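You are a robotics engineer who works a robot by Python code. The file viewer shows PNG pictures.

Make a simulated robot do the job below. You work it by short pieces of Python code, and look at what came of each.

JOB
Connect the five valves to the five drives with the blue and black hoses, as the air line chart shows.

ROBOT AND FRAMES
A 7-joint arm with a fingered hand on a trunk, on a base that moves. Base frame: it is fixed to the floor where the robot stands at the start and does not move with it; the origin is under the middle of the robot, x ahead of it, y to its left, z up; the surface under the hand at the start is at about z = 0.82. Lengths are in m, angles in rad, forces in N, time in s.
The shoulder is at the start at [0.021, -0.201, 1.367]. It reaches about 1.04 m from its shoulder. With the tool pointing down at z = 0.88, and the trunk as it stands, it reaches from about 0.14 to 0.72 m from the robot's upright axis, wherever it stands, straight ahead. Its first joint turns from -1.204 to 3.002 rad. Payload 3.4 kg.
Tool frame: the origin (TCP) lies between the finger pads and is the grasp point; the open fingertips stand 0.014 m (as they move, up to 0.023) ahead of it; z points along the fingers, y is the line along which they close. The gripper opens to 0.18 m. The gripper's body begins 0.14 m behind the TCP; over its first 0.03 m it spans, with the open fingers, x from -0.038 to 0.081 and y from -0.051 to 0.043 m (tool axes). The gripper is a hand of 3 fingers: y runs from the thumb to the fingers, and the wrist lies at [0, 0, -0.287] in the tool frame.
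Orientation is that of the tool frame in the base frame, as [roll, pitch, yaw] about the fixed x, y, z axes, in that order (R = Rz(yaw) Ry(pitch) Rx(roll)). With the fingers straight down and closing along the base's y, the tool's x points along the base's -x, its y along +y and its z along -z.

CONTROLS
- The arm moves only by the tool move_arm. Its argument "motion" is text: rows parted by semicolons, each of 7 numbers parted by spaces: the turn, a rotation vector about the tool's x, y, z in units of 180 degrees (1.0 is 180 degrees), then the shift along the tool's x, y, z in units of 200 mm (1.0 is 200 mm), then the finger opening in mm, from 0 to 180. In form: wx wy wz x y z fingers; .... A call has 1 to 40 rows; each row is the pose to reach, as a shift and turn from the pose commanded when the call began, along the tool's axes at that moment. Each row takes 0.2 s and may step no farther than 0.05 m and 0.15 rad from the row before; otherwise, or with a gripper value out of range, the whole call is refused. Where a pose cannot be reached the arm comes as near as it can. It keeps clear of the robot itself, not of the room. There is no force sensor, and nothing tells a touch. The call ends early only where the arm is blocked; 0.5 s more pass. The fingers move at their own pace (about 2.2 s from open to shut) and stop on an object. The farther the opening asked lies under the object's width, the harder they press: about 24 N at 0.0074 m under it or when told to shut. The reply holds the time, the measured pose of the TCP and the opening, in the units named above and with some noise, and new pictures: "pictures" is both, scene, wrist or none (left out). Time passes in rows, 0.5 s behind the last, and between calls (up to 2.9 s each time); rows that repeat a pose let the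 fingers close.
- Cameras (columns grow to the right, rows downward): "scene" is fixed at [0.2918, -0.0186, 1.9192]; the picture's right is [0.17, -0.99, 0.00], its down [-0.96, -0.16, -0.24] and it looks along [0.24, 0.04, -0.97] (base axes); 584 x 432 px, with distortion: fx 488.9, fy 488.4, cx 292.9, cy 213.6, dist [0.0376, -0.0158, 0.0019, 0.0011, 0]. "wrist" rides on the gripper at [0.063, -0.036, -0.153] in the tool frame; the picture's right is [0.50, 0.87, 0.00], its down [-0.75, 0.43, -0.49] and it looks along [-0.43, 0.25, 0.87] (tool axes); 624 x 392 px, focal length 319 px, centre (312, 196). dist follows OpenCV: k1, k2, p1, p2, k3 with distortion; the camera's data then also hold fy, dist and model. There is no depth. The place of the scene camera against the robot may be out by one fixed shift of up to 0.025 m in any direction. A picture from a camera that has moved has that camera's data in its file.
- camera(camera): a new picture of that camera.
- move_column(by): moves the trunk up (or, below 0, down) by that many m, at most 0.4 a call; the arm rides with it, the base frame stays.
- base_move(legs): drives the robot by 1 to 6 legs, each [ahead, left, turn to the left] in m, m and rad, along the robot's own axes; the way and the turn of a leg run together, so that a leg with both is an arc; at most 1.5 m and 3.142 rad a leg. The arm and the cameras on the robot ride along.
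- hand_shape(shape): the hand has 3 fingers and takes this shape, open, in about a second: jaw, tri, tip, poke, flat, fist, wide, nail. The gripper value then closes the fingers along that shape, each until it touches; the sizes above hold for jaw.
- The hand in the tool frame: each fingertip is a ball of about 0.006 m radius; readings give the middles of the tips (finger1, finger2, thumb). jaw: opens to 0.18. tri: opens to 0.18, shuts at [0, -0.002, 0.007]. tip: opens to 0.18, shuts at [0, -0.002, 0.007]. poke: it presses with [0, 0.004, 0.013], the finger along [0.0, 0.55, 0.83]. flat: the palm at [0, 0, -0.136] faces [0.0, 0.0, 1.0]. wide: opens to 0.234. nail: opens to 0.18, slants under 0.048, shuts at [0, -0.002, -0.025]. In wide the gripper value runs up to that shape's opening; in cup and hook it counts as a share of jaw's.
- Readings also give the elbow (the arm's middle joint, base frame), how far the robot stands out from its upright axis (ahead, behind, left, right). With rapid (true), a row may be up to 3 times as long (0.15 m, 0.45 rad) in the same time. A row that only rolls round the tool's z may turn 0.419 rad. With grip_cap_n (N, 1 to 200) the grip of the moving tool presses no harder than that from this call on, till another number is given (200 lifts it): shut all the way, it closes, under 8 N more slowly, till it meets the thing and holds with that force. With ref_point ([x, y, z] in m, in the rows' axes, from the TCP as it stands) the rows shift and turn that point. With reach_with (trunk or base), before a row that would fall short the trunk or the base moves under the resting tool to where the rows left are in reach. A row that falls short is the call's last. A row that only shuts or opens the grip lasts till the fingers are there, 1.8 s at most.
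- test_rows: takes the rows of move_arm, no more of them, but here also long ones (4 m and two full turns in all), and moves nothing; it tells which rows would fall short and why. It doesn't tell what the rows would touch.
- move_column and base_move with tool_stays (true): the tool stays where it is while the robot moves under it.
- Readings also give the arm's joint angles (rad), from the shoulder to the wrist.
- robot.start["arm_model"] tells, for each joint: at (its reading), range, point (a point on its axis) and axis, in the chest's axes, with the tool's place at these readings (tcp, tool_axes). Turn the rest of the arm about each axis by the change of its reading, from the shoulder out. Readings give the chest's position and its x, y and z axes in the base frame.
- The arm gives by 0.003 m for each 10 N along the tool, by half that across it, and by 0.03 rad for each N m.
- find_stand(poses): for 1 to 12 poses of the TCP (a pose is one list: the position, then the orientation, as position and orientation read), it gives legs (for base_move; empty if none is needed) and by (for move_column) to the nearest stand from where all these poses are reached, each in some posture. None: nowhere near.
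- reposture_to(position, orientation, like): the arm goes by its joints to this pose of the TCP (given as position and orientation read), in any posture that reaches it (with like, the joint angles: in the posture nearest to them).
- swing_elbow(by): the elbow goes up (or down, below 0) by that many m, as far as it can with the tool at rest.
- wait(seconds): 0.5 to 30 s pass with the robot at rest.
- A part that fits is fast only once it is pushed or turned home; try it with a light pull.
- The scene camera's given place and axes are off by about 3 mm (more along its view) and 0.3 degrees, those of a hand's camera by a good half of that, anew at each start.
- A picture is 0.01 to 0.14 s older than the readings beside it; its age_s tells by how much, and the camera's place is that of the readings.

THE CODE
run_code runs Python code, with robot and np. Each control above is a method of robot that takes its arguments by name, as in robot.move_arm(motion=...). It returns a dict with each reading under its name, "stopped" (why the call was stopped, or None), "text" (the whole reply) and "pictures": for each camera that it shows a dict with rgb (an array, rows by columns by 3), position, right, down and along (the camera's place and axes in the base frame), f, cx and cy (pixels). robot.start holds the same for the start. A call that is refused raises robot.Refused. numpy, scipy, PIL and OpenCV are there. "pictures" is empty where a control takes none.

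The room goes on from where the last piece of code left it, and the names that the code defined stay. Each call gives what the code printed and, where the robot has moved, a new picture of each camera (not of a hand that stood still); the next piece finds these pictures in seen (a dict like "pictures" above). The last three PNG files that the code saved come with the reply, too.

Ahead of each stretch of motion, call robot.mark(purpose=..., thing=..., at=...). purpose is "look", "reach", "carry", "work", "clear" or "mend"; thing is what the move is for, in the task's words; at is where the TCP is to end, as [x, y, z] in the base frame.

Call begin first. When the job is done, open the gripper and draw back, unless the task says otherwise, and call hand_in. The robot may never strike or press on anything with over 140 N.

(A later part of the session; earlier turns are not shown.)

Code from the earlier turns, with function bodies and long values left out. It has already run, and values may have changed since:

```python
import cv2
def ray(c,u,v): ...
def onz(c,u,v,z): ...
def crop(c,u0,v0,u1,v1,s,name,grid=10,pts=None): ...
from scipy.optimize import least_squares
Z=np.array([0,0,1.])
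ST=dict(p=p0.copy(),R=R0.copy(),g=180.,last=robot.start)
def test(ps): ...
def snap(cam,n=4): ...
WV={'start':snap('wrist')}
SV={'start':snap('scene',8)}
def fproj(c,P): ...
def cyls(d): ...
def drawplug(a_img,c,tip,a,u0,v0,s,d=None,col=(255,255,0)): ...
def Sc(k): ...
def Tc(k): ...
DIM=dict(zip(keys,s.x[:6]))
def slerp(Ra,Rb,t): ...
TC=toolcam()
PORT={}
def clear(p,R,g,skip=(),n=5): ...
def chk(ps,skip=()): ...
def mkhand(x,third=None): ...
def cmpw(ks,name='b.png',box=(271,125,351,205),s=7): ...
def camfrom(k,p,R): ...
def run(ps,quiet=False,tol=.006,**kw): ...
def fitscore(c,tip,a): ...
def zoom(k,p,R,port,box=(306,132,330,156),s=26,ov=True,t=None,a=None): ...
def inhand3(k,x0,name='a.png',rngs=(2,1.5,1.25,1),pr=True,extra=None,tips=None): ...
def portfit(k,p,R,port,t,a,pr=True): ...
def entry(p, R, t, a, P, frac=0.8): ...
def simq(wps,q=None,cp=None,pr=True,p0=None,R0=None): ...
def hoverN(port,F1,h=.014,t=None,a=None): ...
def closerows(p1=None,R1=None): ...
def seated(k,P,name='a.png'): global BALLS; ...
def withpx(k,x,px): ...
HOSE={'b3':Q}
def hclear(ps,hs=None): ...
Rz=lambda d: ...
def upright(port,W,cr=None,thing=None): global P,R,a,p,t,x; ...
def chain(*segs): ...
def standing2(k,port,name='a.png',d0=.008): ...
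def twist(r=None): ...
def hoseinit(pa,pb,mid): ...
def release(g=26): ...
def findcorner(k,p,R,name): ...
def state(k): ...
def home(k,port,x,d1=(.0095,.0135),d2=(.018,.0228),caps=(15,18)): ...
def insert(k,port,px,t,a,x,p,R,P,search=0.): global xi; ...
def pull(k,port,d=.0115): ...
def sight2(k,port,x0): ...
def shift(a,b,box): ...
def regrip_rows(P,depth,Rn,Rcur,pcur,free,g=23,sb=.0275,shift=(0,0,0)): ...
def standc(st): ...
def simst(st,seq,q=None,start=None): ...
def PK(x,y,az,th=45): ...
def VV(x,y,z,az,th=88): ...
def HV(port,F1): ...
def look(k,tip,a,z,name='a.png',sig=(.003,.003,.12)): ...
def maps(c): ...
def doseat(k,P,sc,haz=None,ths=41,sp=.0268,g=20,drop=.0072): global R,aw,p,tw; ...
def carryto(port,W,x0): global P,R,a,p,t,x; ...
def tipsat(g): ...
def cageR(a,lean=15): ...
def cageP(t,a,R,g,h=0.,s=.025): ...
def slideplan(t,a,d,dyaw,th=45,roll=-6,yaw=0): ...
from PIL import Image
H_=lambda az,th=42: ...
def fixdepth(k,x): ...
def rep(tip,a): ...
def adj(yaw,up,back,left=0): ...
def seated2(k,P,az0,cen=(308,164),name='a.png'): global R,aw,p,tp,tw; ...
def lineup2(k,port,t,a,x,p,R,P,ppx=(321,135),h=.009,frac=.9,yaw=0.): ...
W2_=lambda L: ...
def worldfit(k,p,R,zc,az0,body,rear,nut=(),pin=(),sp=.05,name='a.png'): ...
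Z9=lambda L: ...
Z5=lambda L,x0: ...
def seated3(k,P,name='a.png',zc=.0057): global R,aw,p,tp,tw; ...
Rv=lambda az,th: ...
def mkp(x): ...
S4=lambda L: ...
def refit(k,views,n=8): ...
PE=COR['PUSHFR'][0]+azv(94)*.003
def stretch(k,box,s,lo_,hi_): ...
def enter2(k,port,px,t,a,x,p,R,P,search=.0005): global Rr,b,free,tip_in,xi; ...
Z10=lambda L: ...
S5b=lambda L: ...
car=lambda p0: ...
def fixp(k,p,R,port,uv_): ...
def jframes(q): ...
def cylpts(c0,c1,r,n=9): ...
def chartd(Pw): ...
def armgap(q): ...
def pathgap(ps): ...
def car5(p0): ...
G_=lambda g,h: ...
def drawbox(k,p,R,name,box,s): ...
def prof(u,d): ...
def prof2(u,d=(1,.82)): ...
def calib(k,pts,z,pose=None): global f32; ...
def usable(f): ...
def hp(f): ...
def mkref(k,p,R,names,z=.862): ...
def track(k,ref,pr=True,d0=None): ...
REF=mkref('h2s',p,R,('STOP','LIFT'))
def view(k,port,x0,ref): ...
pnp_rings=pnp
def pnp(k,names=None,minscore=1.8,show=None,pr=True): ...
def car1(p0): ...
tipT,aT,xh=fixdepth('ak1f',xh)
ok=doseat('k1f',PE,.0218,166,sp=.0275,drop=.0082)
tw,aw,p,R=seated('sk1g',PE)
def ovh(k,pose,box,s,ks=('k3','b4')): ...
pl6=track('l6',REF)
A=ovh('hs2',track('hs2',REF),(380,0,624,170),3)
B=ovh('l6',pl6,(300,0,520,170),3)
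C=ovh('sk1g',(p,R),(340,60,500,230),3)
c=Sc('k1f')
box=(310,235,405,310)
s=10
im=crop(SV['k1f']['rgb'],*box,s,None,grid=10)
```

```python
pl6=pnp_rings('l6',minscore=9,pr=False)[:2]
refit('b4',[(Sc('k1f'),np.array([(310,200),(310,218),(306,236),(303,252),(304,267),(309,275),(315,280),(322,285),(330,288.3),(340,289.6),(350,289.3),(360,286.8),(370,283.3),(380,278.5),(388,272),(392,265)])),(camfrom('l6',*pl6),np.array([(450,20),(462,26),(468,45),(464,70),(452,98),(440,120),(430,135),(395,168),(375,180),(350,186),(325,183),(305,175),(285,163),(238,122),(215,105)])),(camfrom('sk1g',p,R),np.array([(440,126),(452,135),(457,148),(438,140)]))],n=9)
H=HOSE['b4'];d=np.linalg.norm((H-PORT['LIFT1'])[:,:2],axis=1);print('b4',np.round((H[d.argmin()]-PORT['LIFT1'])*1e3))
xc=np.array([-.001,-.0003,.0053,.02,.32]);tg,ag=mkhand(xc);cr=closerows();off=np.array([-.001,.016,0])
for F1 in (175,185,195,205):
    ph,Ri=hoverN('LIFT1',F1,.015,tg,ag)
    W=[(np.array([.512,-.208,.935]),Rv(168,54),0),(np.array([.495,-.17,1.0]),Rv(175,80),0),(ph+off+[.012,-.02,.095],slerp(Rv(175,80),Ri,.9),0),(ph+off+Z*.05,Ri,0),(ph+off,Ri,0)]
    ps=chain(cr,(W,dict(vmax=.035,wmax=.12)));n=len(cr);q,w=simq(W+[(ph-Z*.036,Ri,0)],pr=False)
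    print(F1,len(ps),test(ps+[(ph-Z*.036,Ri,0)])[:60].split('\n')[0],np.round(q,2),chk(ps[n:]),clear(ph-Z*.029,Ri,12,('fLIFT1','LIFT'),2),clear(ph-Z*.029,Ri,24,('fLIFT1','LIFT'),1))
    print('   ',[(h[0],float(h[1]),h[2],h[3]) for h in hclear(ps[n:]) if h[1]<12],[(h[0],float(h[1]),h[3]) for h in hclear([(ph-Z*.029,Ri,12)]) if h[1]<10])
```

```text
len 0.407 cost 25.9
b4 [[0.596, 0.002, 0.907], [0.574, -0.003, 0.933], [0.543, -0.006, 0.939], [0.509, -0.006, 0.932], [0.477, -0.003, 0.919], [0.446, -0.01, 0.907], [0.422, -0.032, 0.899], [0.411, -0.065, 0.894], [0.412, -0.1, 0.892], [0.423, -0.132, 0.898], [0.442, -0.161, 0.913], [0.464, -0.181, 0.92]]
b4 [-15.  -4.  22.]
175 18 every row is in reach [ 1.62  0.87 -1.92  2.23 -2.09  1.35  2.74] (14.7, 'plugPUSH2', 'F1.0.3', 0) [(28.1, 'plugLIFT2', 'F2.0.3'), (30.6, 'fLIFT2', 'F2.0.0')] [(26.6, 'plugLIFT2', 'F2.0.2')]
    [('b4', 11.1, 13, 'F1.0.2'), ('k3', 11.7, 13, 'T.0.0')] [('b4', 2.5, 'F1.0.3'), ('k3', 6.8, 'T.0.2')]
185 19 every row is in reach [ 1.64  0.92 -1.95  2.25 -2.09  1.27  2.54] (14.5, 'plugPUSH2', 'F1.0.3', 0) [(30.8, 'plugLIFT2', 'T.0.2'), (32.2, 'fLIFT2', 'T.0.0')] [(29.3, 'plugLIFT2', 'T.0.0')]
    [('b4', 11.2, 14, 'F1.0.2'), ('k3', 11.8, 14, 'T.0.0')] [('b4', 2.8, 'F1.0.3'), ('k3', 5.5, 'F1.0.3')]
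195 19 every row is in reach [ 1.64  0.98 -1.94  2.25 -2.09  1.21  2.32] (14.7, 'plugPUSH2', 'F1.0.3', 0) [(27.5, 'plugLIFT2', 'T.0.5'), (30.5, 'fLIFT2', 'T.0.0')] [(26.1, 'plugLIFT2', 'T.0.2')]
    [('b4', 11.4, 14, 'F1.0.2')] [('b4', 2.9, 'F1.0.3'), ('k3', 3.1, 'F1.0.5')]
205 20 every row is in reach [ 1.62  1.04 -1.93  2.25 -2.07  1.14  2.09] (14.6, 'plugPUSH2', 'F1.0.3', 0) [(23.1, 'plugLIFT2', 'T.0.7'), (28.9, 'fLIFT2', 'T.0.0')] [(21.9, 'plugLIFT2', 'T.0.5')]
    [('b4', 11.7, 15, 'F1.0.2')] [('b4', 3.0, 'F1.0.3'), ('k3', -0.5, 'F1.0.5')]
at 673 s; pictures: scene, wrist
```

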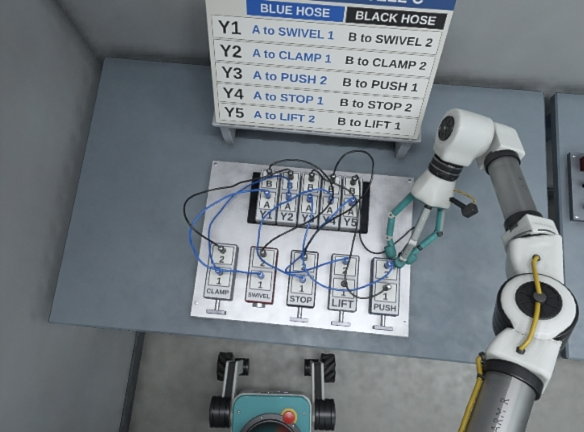

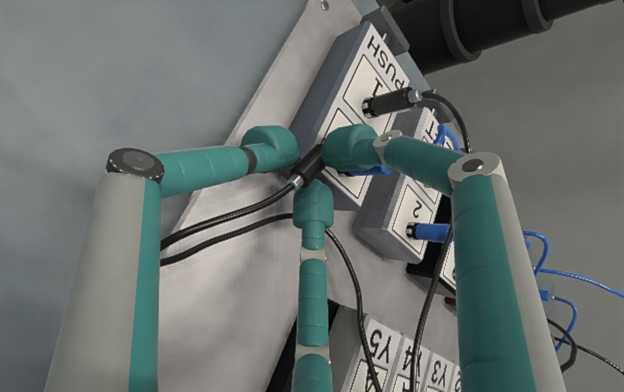

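```python
F1=188;ph,Ri=hoverN('LIFT1',F1,.015,tg,ag)
W=[(np.array([.512,-.208,.935]),Rv(168,54),0),(np.array([.495,-.17,1.0]),Rv(175,80),0),(ph+off+[.012,-.02,.095],slerp(Rv(175,80),Ri,.9),0),(ph+off+Z*.05,Ri,0),(ph+off,Ri,0)]
robot.mark(purpose='carry',thing='black plug of the Y5B hose to LIFT 1',at=(ph+off).tolist())
r=run(cr,grip_cap_n=12);WV['c']=snap('wrist',6)
cand=[]
for x0 in ([-.0015,0,.005,0,.35],[-.001,0,.005,0,.28],[-.002,-.0007,.0053,.025,.45]):
    t_,a_,x_,im=inhand3('c',np.array(x0),name=None,rngs=(2.5,1.5,1));cand.append((fitscore(Tc('c'),t_,a_),x_))
sc,x_=max(cand,key=lambda e:e[0]);print(sc,x_);t_,a_=mkhand(x_)
im=crop(np.clip((WV['c']['f32']/255)**.7*300,0,255).astype(np.uint8),286,134,334,198,10,None,grid=10);drawplug(im,TC,t_,a_,286,134,10);Image.fromarray(im).save('b.png')
if .0125<r['width']<.02 and np.linalg.norm(x_[:2])<.0035 and x_[4]<.55:
    carryto('LIFT1',W,x_-[0,0,0,0,.07])
```

```text
t 674.4 pos [ 0.5047 -0.2062  0.8811] err mm [ 0.9  0.  -1. ] rot [ 0.8 -4.  -2.2] w 0.018 q [ 1.35  0.64 -1.84  0.69 -1.04  1.94  1.46] 
tips [[10.9, 5.8, 5.6], [-8.3, 4.7, 4.6], [0.0, -9.7, 4.5]] chest z 1.2763
c n [9, 26, 15, 11] res [0.08, -0.06, 0.25, -0.07] rms 0.83 tip [ 8.9  4.2 28. ] a [0.314 0.164 0.935] th 20.7 ball [10.3, 10.2, 9.6] s [20.0, 27.2, 27.0]
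c n [15, 16, 13, 11] res [-0.01, -0.02, -0.49, 0.07] rms 0.94 tip [ 5.6  2.5 26.4] a [0.202 0.125 0.971] th 13.7 ball [11.0, 10.5, 9.4] s [18.7, 23.7, 23.9]
c n [1, 19, 15, 11] res [0.06, -0.03, -0.32, 0.02] rms 0.67 tip [18.9  6.  25.4] a [0.661 0.231 0.713] th 44.0 ball [8.8, 8.8, 8.8] s [19.5, 33.1, 31.0]
33.51996545746829 [ 0.0004 -0.0002  0.0027 -0.0145  0.3618]
15 every row is in reach
 (14.6, 'plugPUSH2', 'F1.0.3', 0)
t 678.7 pos [ 0.4254 -0.0826  0.9177] err mm [ 1.3 -0.6  0.6] rot [ 2.2  2.4 -3.1] w 0.0166 q [ 1.65  0.9  -1.84  2.26 -2.01  1.35  2.49] 
tips [[10.3, 5.1, 6.1], [-7.8, 2.6, 5.2], [-0.2, -10.5, 5.7]] chest z 1.2789
h n [1, 22, 17, 11] res [0.37, -0.12, -0.23, 0.01] rms 0.64 tip [ 9.   3.  28.9] a [0.299 0.142 0.944] th 19.3 ball [9.6, 9.5, 10.0] s [20.8, 27.4, 26.6]
score 28.0 tip px [323.  141.7]
rings ['LIFT1'] res 0.1 vs cmd [ 0.3 -0.4  1.2] [ 2.4  1.7 -3.4]
ring points 24 port shift mm [-0.05  0.1 ]
tip-port [-2.7 12.7 17.6] axis [-0.012 -0.046 -0.999] port px [319.  111.9]
at 679 s; pictures: scene, wrist, b.png, a.png
```

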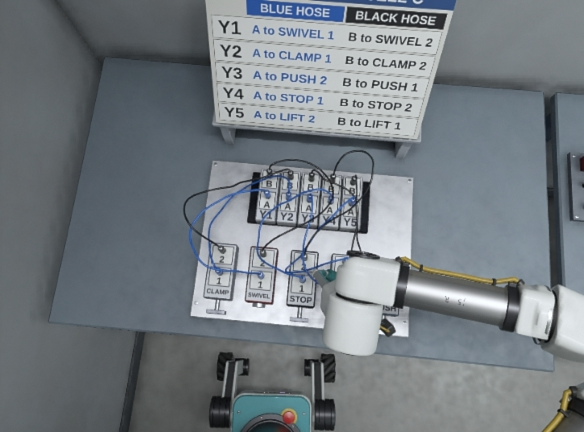

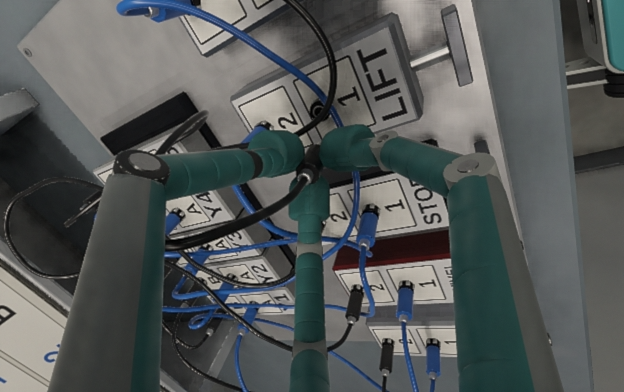

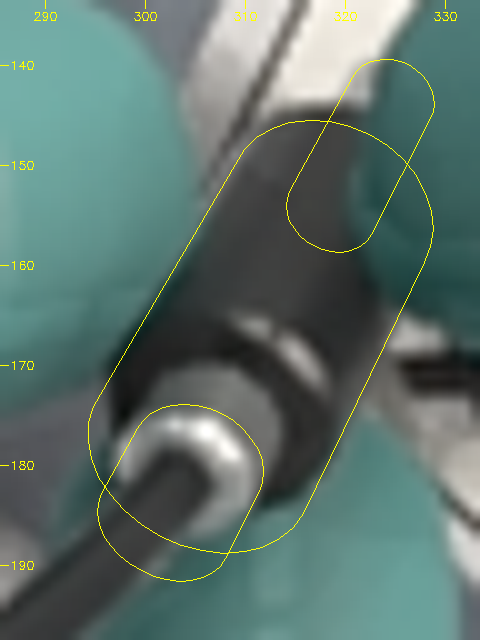

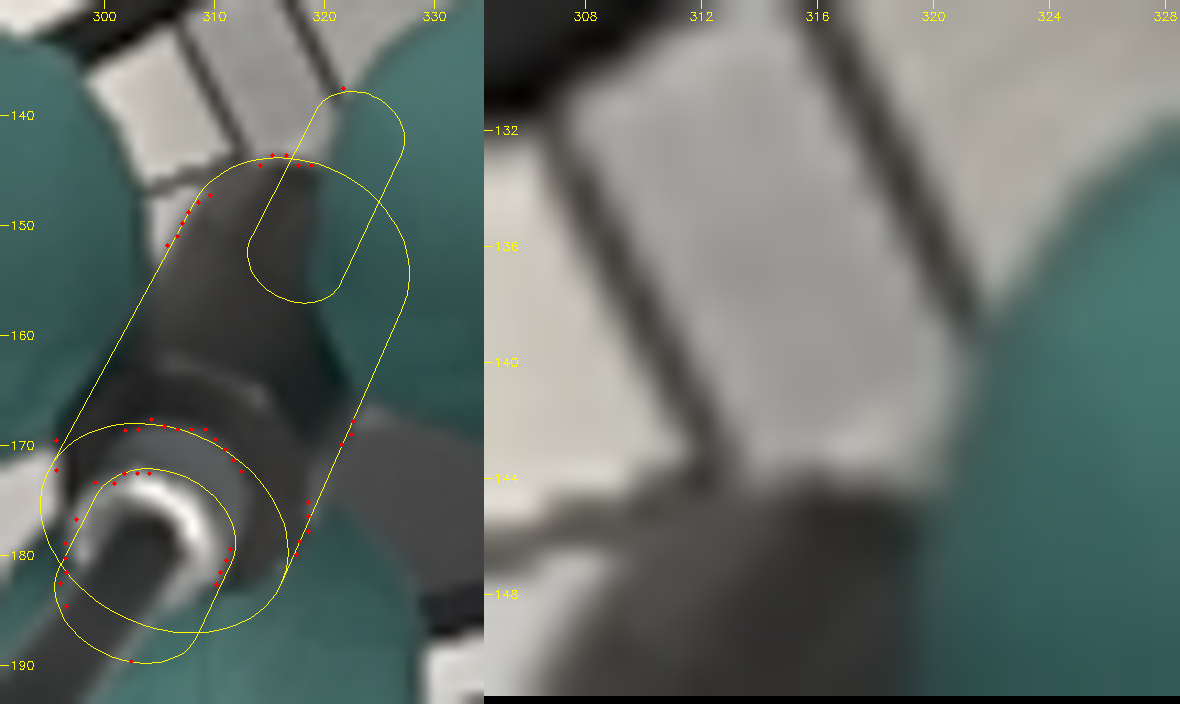

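```python
WV['h']=snap('wrist',16);p,R,obs=pnp('h',minscore=1.5)
cand=[]
for z0 in (.005,.007,.009):
  for th0 in (.16,.24,.32):
    x0=np.array([0,0,z0,0,th0]);t_,a_=mkhand(x0)
    # put the rear disc on its pixel
    s_=least_squares(lambda d:fproj(TC,mkhand(x0+np.r_[d,0,0,0])[0]-mkhand(x0)[1]*cyls(DIM)[1][1])[0]-[307.5,173],[0,0],x_scale=.001);x0[:2]+=s_.x
    t_,a_,x_,im=inhand3('h',x0,name=None,rngs=(1.5,1.25,1),pr=False);cand.append((fitscore(Tc('h'),t_,a_),x_))
cand.sort(key=lambda e:-e[0]);ims=[]
for sc,x_ in cand: print(round(sc,1),np.round(x_,4),fproj(TC,mkhand(x_)[0])[0].round(1))
for sc,x_ in cand[:3]:
    t_,a_,x_,_=inhand3('h',x_,name=None,rngs=(1,));im=crop(np.clip((WV['h']['f32']/255)**.6*330,0,255).astype(np.uint8),290,132,332,190,11,None,grid=10);drawplug(im,TC,t_,a_,290,132,11);ims.append(im)
Image.fromarray(np.hstack(ims)).save('a.png')
Image.fromarray(crop(np.clip((WV['h']['f32']/255)**.8*300,0,255).astype(np.uint8),270,70,370,170,9,None,grid=10)).save('b.png')
```

```text
rings ['LIFT1'] res 0.1 vs cmd [ 0.3 -0.4  1.2] [ 2.4  1.7 -3.4]
49.7 [ 0.0018 -0.0006  0.0056  0.0267  0.2941] [323.5 141.9]
49.2 [ 0.0018 -0.0007  0.0055  0.0261  0.2872] [323.1 142.1]
48.8 [ 0.002  -0.0005  0.0062  0.0105  0.3197] [324.3 140.5]
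46.1 [ 0.0017 -0.0012  0.0048  0.012   0.2361] [320.1 142.5]
45.3 [ 0.0018 -0.001   0.0054  0.0078  0.2661] [321.5 141.5]
44.2 [ 0.0015 -0.0016  0.0046 -0.0049  0.1758] [316.6 143. ]
44.1 [ 0.0016 -0.0016  0.0046  0.0001  0.1673] [316.5 143.2]
42.7 [ 0.0018 -0.0011  0.0054  0.0051  0.258 ] [321.  141.6]
38.6 [ 0.0015 -0.0019  0.0038  0.0123  0.1414] [315.4 144.6]
h n [2, 28, 37, 12] res [0.03, 0.2, -0.04, 0.17] rms 0.5 tip [ 7.7  3.8 31.2] a [0.221 0.167 0.961] th 15.9 ball [9.7, 9.9, 9.9] s [23.4, 28.6, 28.7]
h n [3, 29, 37, 11] res [0.14, 0.2, -0.04, 0.2] rms 0.59 tip [ 8.1  3.8 31.4] a [0.234 0.166 0.958] th 16.6 ball [9.7, 9.9, 9.9] s [23.5, 29.0, 28.9]
h n [2, 31, 37, 12] res [-0.18, 0.27, -0.03, 0.17] rms 0.56 tip [ 8.7  4.  31.6] a [0.253 0.17  0.952] th 17.7 ball [9.6, 9.9, 9.9] s [23.7, 29.5, 29.4]
at 679 s; pictures: a.png, b.png
```

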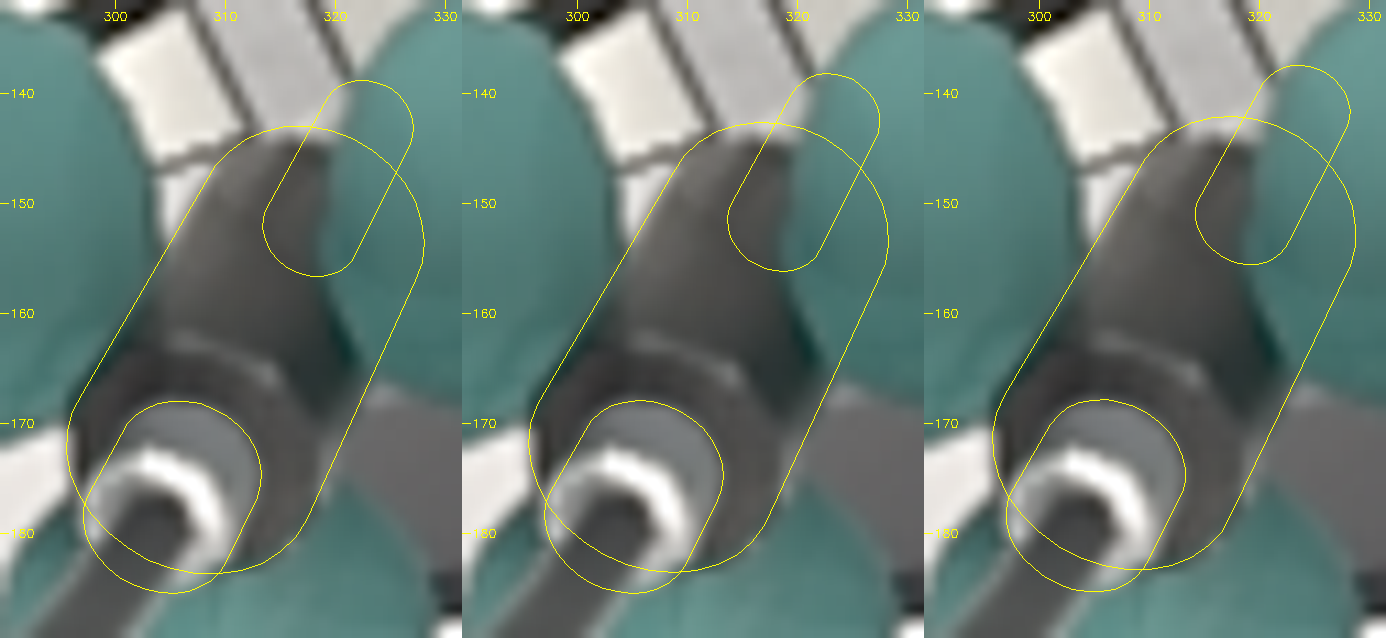

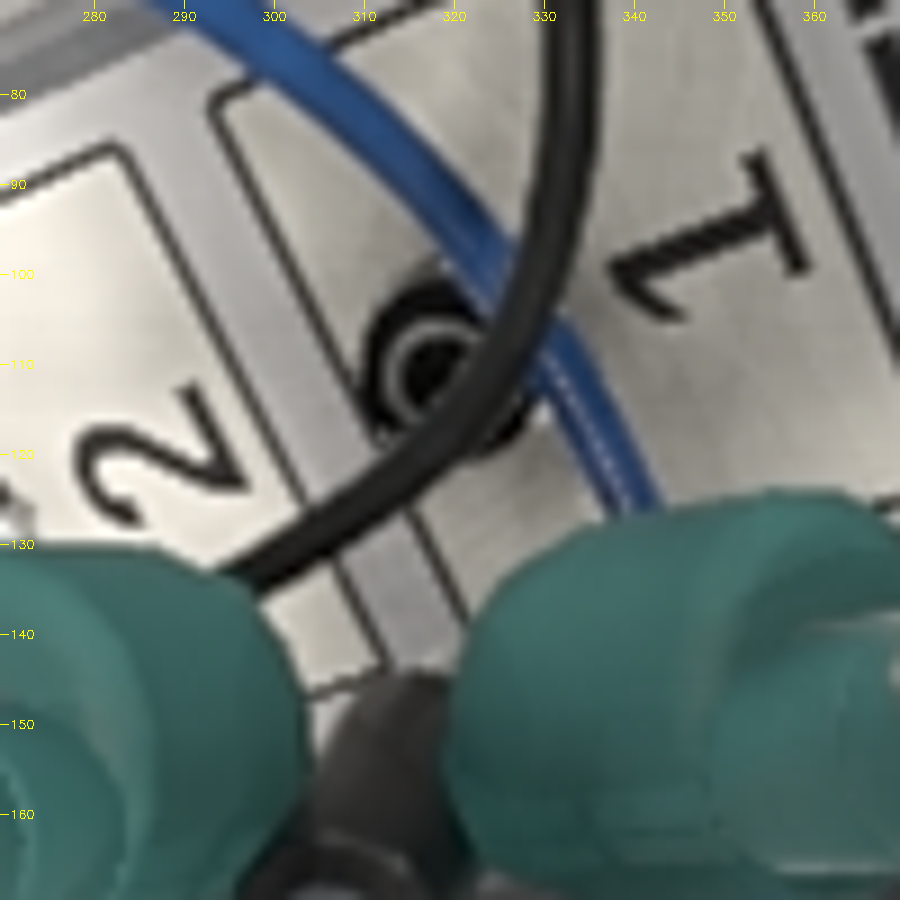

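```python
c=camfrom('h',p,R);P=portfit('h',p,R,'LIFT1',*mkhand(cand[0][1]));f32=WV['h']['f32'].astype(float)
print('k3')
for u,d in (((302,131),(1,-.55)),((308,127),(1,-.58)),((331.5,93),(.2,-1)),((333,83),(.05,-1))):
    q,w=prof2(u,d);o,r_=ray(c,*q);r_=r_/(r_@c['along']);n_=np.array([-d[1],d[0]])/np.hypot(*d);cor=np.hypot(1,((q-[312,196])@n_)/319);print(q.round(1),round(w,2),np.round((o+r_*319*.00364*cor/w-P)*1e3).tolist(),'at +27:',np.round((onz(c,*q,P[2]+.027)-P)[:2]*1e3))
print('b4')
for u,d in (((308,83),(1,.85)),((315,89),(1,1)),((336,116),(.5,1)),((339,122),(.45,1))):
    q,w=prof2(u,d);o,r_=ray(c,*q);r_=r_/(r_@c['along']);n_=np.array([-d[1],d[0]])/np.hypot(*d);cor=np.hypot(1,((q-[312,196])@n_)/319);print(q.round(1),round(w,2),np.round((o+r_*319*.00364*cor/w-P)*1e3).tolist())
WV['hl1']=WV['h'];REF1=mkref('hl1',p,R,('LIFT',));print(len(REF1[0]))
x=(cand[0][1]+cand[3][1])/2
for px_ in((321.5,143.5),(322.5,143)):
    t_,a_,x_=withpx('h',x,px_)
t,a,x=withpx('h',x,(322,143.3));print('tip-port',np.round((p+R@t-P)*1e3,1),'axis',np.round(R@a,3))
im=crop(np.clip((WV['h']['f32']/255)**.6*330,0,255).astype(np.uint8),290,132,332,190,14,None,grid=10);im2=im.copy();drawplug(im2,TC,t,a,290,132,14);Image.fromarray(np.hstack([im,im2])).save('a.png')
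```

```text
ring points 24 port shift mm [-0.05  0.08]
k3
[302.  130.9] 6.07 [9.0, 4.0, 14.0] at +27: [ 3. -1.]
[308.  126.9] 6.12 [5.0, 3.0, 13.0] at +27: [-2. -2.]
[331.3  93. ] 6.83 [-19.0, -14.0, 19.0] at +27: [-22. -16.]
[332.8  83. ] 6.91 [-21.0, -18.0, 17.0] at +27: [-24. -20.]
b4
[308.8  82.1] 7.0 [-8.0, -22.0, 17.0]
[315.5  88.5] 6.84 [-10.0, -18.0, 15.0]
[335.2 116.4] 6.58 [-15.0, -0.0, 17.0]
[338.2 122.4] 6.42 [-15.0, 5.0, 15.0]
5164
h n [5, 31, 37, 12] res [-0.01, 0.02, -0.06, 0.19] rms 0.6 tip [ 6.9  3.3 31.1] a [0.195 0.156 0.968] th 14.3 ball [9.9, 10.0, 9.8] s [23.2, 28.0, 28.1]
h n [1, 29, 37, 11] res [-0.24, 0.1, -0.03, 0.16] rms 0.51 tip [ 7.4  3.7 31.2] a [0.213 0.165 0.963] th 15.5 ball [9.8, 9.9, 9.8] s [23.3, 28.5, 28.5]
h n [1, 28, 37, 10] res [0.87, 0.03, -0.04, 0.15] rms 0.55 tip [ 7.1  3.5 31.1] a [0.204 0.16  0.966] th 14.9 ball [9.9, 9.9, 9.8] s [23.3, 28.3, 28.3]
tip-port [-0.9 14.3 15.9] axis [ 0.055  0.027 -0.998]
at 679 s; pictures: a.png
```

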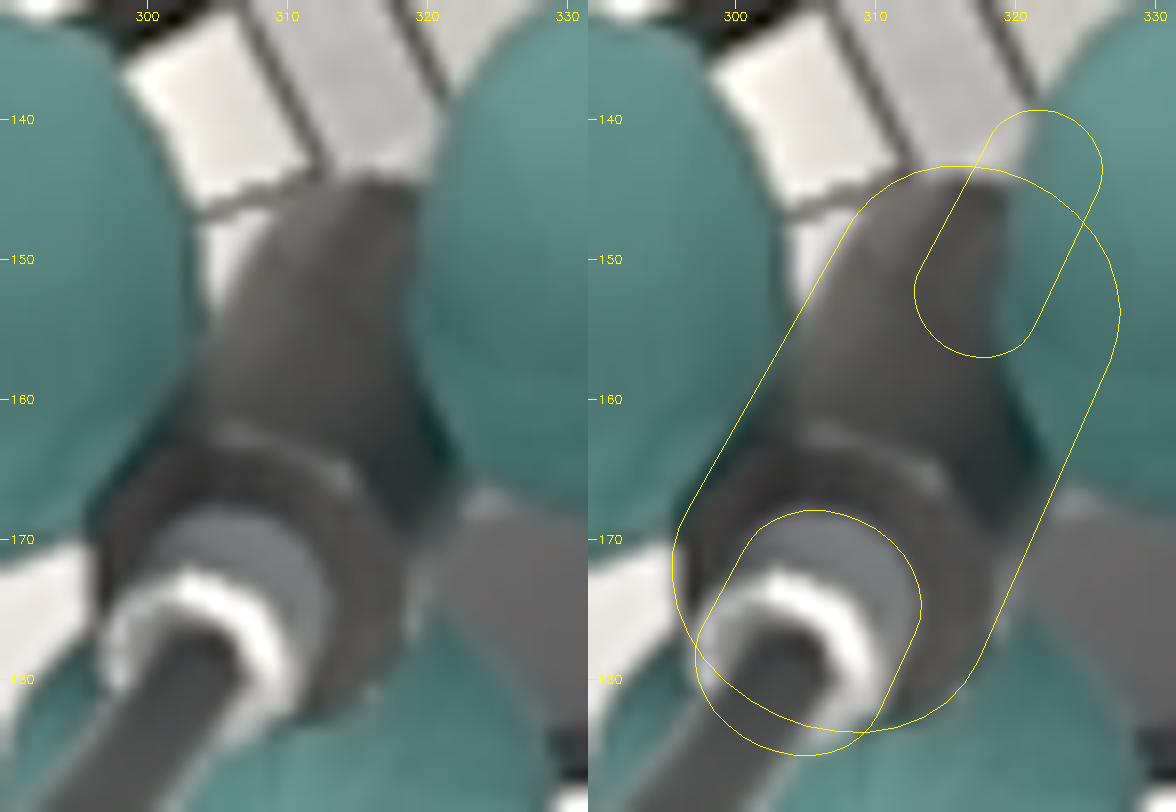

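```python
xs=x.copy();CURREF=REF1
b,Rr,los=entry(p,R,t,a,P,frac=1.);print(los)
q=b-los*.004
ps=[(b+np.array([-.0005,.014,.008]),slerp(ST['R'],Rr,.7),0),(b+np.array([-.0005,.011,.0035]),Rr,0),(b+np.array([-.0007,.004,.0035]),Rr,0),(q,Rr,0)]
s=test(ps+[(b-Z*.023,Rr,0)]);print(s[:30])
if s.startswith('every'):
    robot.mark(purpose='work',thing='push the black plug into LIFT 1',at=(b-Z*.016).tolist());r=run(ps)
    t_,a_,x_,p,R=view('h2','LIFT1',x,REF1)
    z1=zoom('h2',p,R,'LIFT1',box=(305,126,335,156),s=23,ov=False);z2=zoom('h2',p,R,'LIFT1',box=(305,126,335,156),s=23,ov=True,t=t,a=a);Image.fromarray(np.hstack([z1,z2])).save('b.png')
```

```text
[ 0.3876  0.3787 -1.    ]
every row is in reach
fingerti
t 679.9 pos [ 0.4269 -0.0959  0.9076] err mm [1.7 1.  2.3] rot [ 4.  -5.3 -1.6] w 0.0137 q [ 1.64  0.92 -1.85  2.22 -1.97  1.34  2.41] 
tips [[10.4, 6.1, 6.5], [-7.9, 3.1, 6.5], [-0.4, -10.0, 6.8]] chest z 1.2789
h2 pts 3582 corr 0.88 vs cmd [1.7 1.2 1.5] [ 2.9 -2.4 -2.1]
h2 n [0, 32, 37, 12] res [0.12, -0.05, 0.09] rms 0.46 tip [ 7.   4.1 32.7] a [0.187 0.146 0.971] th 13.6 ball [10.0, 10.2, 10.3] s [24.5, 28.4, 28.6]
tip-port [0.1 0.7 2.7] axis [ 0.027  0.    -1.   ] port px [323.2 140.1] tip px [322.6 143. ]
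at 680 s; pictures: scene, wrist, a.png, b.png
```

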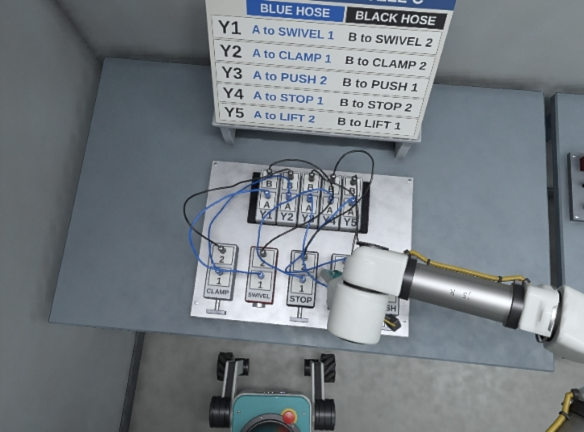

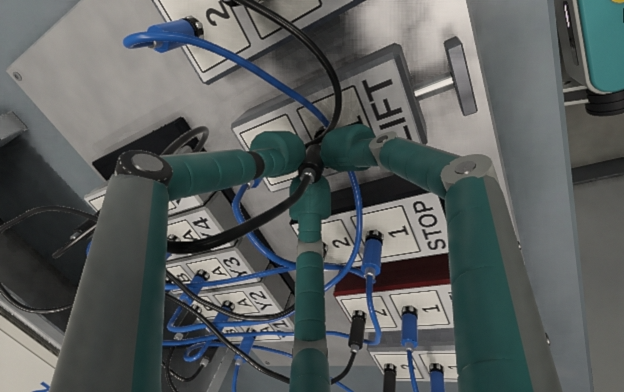

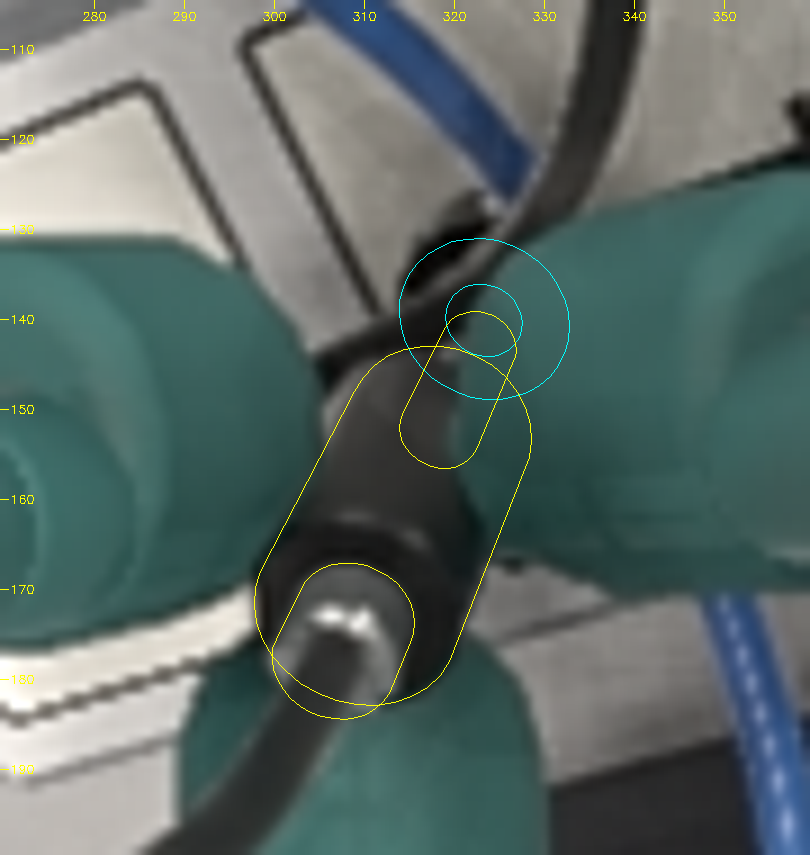

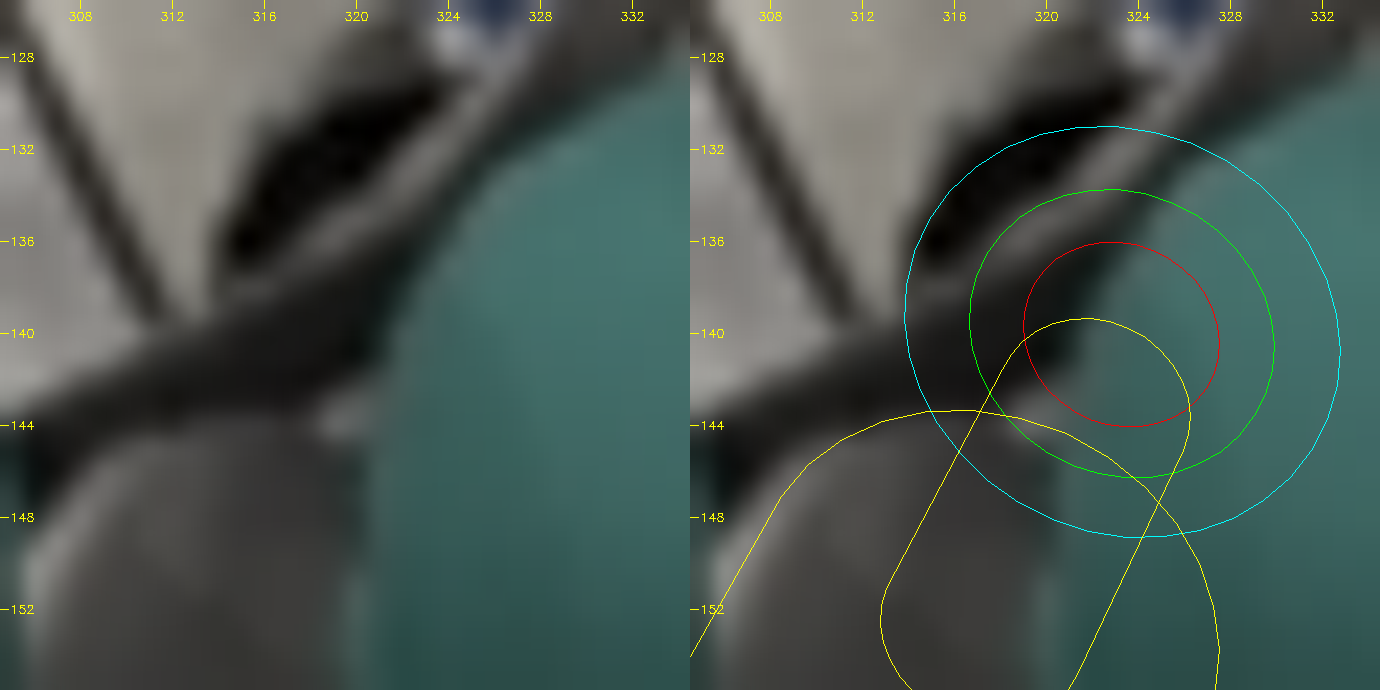

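```python
ph1=track('hl1',REF1,pr=False);c1=camfrom('hl1',*ph1);c2=camfrom('h2',p,R);P=PORT['LIFT1']
L1=np.array([(295,135),(302,130.9),(308,126.9),(316,120.8),(323,113),(328,104),(331.3,93),(332.8,83)]);L2=np.array([(306,146),(311,143.3),(316,140.6),(320,138),(326,132.5),(332,124),(336,114),(337.5,106)])
for z in(8,12,16,20,24,28):
    o=[]
    for c_,L in((c1,L1),(c2,L2)):
        Q=np.array([onz(c_,*u,P[2]+z/1e3)-P for u in L])*1e3;o.append([round(float(np.interp(-xx,-Q[:,0],Q[:,1])),1) for xx in(2,-3,-8,-15)])
    print(z,o)
f32=WV['h2']['f32'].astype(float)
for u,d in (((335.5,116),(.35,-1)),((337.5,106),(.1,-1)),((338,96),(0,-1)),((336,85),(-.25,-1))):
    q,w=prof2(u,d);o,r_=ray(c2,*q);r_=r_/(r_@c2['along']);n_=np.array([-d[1],d[0]])/np.hypot(*d);cor=np.hypot(1,((q-[312,196])@n_)/319);print('k3',q.round(1),round(w,2),np.round((o+r_*319*.00364*cor/w-P)*1e3).tolist())
for u,d in (((312,109),(1,.85)),((318,115),(1,1)),((352,176),(.3,1)),((355,186),(.25,1))):
    q,w=prof2(u,d);o,r_=ray(c2,*q);r_=r_/(r_@c2['along']);n_=np.array([-d[1],d[0]])/np.hypot(*d);cor=np.hypot(1,((q-[312,196])@n_)/319);print('b4',q.round(1),round(w,2),np.round((o+r_*319*.00364*cor/w-P)*1e3).tolist())
H=HOSE['k3'];print(np.round((H[np.linalg.norm((H-P)[:,:2],axis=1)<.07][::6]-P)*1e3))
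print('balls',np.round((p+WV['h2']['tips']@R.T-P)*1e3,1))
Image.fromarray(np.hstack([crop(np.clip((WV[k]['f32']/255)**.7*300,0,255).astype(np.uint8),140,0,400,260,3,None,grid=20) for k in('hl1','h2')])).save('a.png')
```

```text
8 [[2.9, 0.4, -3.1, -11.1], [-3.7, -5.4, -8.1, -14.7]]
12 [[2.2, 0.1, -2.9, -10.2], [-4.8, -6.1, -8.5, -14.5]]
16 [[1.5, -0.2, -3.0, -9.4], [-5.9, -7.1, -9.1, -14.2]]
20 [[0.8, -0.9, -3.4, -8.6], [-7.0, -8.1, -9.8, -14.3]]
24 [[-0.0, -1.6, -3.7, -8.4], [-8.2, -9.2, -10.5, -14.6]]
28 [[-0.9, -2.3, -4.1, -8.3], [-9.7, -10.3, -11.5, -14.9]]
k3 [335.8 116.1] 6.28 [-13.0, -13.0, 1.0]
k3 [337.8 106. ] 6.62 [-18.0, -19.0, 7.0]
k3 [338.  96.] 6.64 [-19.0, -24.0, 4.0]
k3 [335.9  85. ] 7.28 [-23.0, -32.0, 15.0]
b4 [312.4 108.5] 6.63 [-4.0, -23.0, 8.0]
b4 [318.6 114.4] 6.34 [-4.0, -17.0, 2.0]
b4 [351.9 176. ] 6.09 [-13.0, 22.0, 12.0]
b4 [356.3 185.7] 1.95 [99.0, 227.0, -329.0]
[[ 69.  -0.  40.]
 [ 59.  -0.  37.]
 [ 49.  -0.  34.]
 [ 38.  -0.  32.]
 [ 28.  -0.  30.]
 [ 17.  -0.  28.]
 [  6.  -1.  26.]
 [ -4.  -3.  25.]
 [-12.  -7.  23.]
 [-19. -12.  22.]
 [-24. -19.  22.]
 [-27. -27.  21.]
 [-28. -37.  21.]
 [-27. -46.  21.]
 [-25. -56.  22.]
 [-20. -65.  23.]]
balls [[-10.6   0.2  27. ]
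 [  5.    9.1  31.3]
 [  7.2  -5.8  31.5]]
at 680 s; pictures: a.png
```

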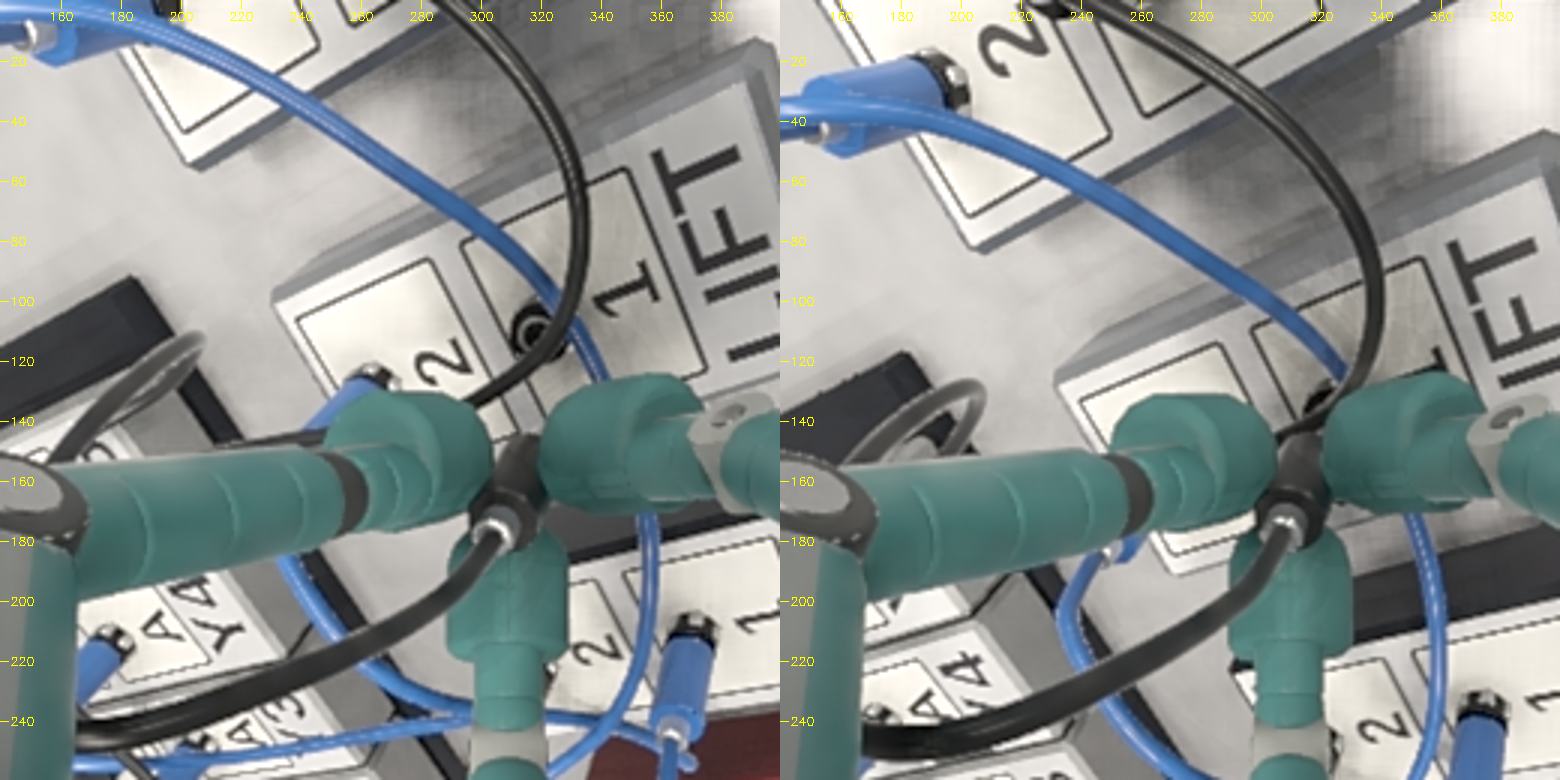

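```python
px=(322.7,143.0);t,a,x=withpx('h2',x_,px);WV['h2']=WV.pop('h2')
ok=enter2('il1','LIFT1',px,t,a,x,p,R,P,search=.0007);print(ok)
Image.fromarray(np.hstack([crop(np.clip((WV[k]['f32']/255)**.7*300,0,255).astype(np.uint8),295,110,345,165,13,None,grid=10) for k in('h2','il1')])).save('a.png')
```

```text
h2 n [0, 34, 37, 13] res [0.16, -0.04, 0.18] rms 0.47 tip [ 7.1  4.1 32.5] a [0.189 0.149 0.971] th 13.8 ball [10.0, 10.3, 10.3] s [24.3, 28.2, 28.5]
t 682.0 pos [ 0.4276 -0.0961  0.8998] err mm [1.9 1.1 3.4] rot [ 4.7 -6.  -1.6] w 0.0143 q [ 1.67  0.92 -1.89  2.22 -1.96  1.32  2.42] 
tips [[10.9, 5.3, 5.8], [-7.2, 2.9, 4.6], [1.0, -9.0, 4.8]] chest z 1.2701
il1 n [0, 22, 12, 12] res [0.0, -0.19, 0.03] rms 0.66 tip [ 7.3  3.7 31.6] a [0.187 0.124 0.974] th 13.0 ball [9.6, 9.6, 9.2] s [24.3, 29.2, 28.9]
give mm [-0.5 -0.9  1.9] plug moved in hand [ 0.2 -0.4 -0.9] [ 0.3  0.3 -1. ] tip-port [-0.  -0.3 -3.3] twist [ 1. 10. -4.]
il1 rear disc px [309.9 173.8] depth of pin mm 5.5 miss 1.0
True
at 682 s; pictures: scene, wrist, b.png, a.png
```

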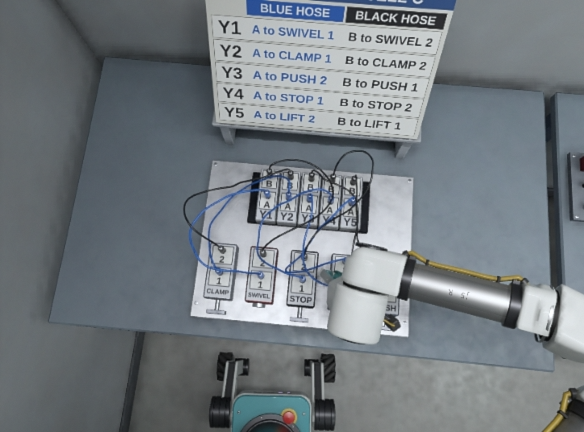

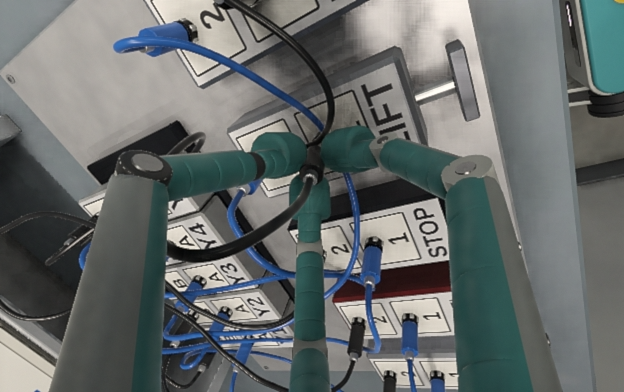

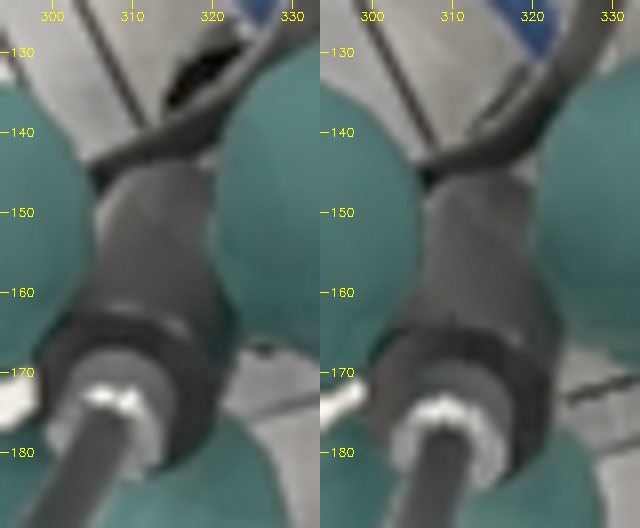

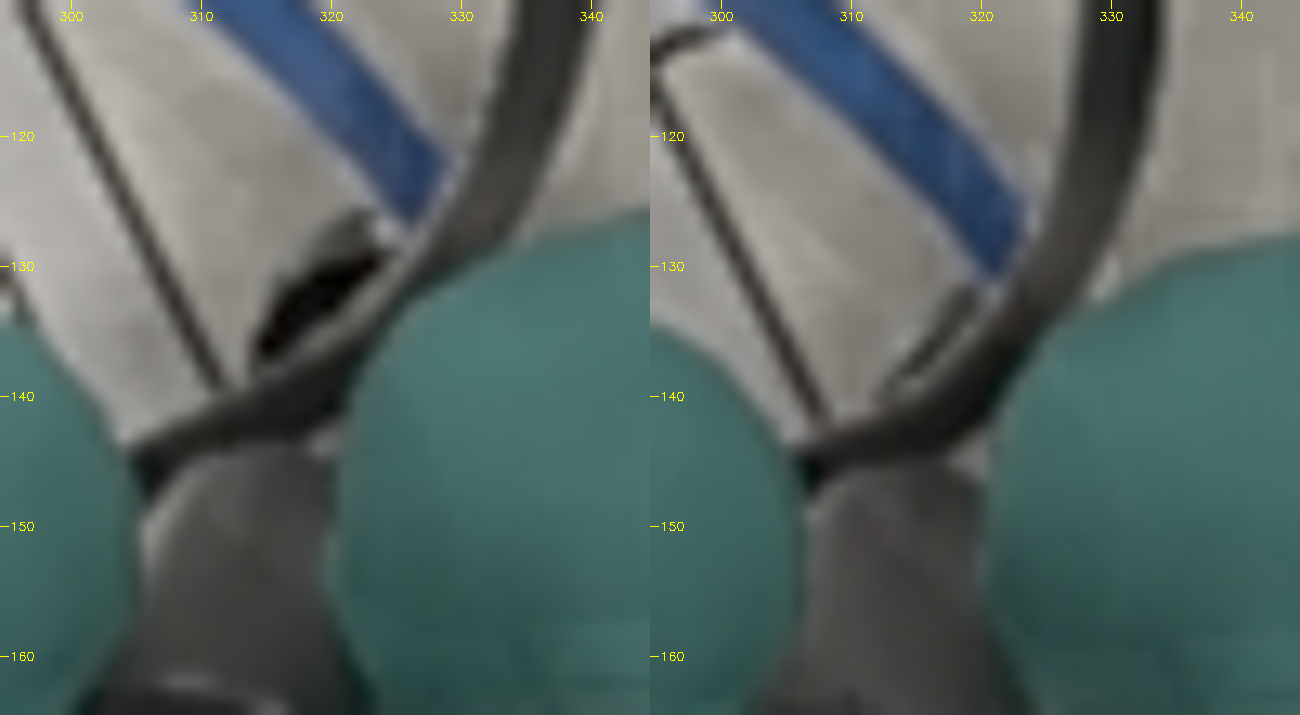

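```python
p,R=track('il1',REF1,pr=False);bl=b.copy()
def tipto(v): return (bl+np.array(v)/1e3,Rr,0)
ps=[tipto((0,0,-1)),tipto((0,0,3.5)),tipto((4,8,4)),tipto((12,15,2))]
robot.mark(purpose='mend',thing='free the black hose from under the plug at LIFT 1',at=ps[-1][0].tolist())
r=run(ps,grip_cap_n=13);t_,a_,x_,p,R=view('m1','LIFT1',x,REF1)
c2=camfrom('m1',p,R);Image.fromarray(crop(np.clip((WV['m1']['f32']/255)**.7*300,0,255).astype(np.uint8),240,60,400,200,6,None,grid=10)).save('b.png')
```

```text
t 683.3 pos [ 0.4402 -0.0816  0.9031] err mm [ 2.5  0.6 -0.3] rot [ 0.7 -2.8 -2.8] w 0.0136 q [ 1.67  0.87 -1.86  2.17 -1.94  1.33  2.42] 
tips [[9.2, 6.3, 6.6], [-7.2, 2.9, 4.6], [-0.4, -10.5, 5.5]] chest z 1.27
m1 pts 4783 corr 0.72 vs cmd [ 1.9  0.2 -0. ] [ 2.6 -4.3 -4.8]
m1 n [7, 27, 22, 13] res [-0.06, 0.16, -0.18, 0.03] rms 0.84 tip [ 6.8  3.8 32.8] a [0.165 0.13  0.978] th 12.0 ball [8.9, 9.7, 10.8] s [24.9, 30.0, 29.7]
tip-port [13.2 14.3 -0.7] axis [ 0.057  0.    -0.998] port px [333.6 115.8] tip px [322.  142.9]
at 683 s; pictures: scene, wrist, a.png, b.png
```

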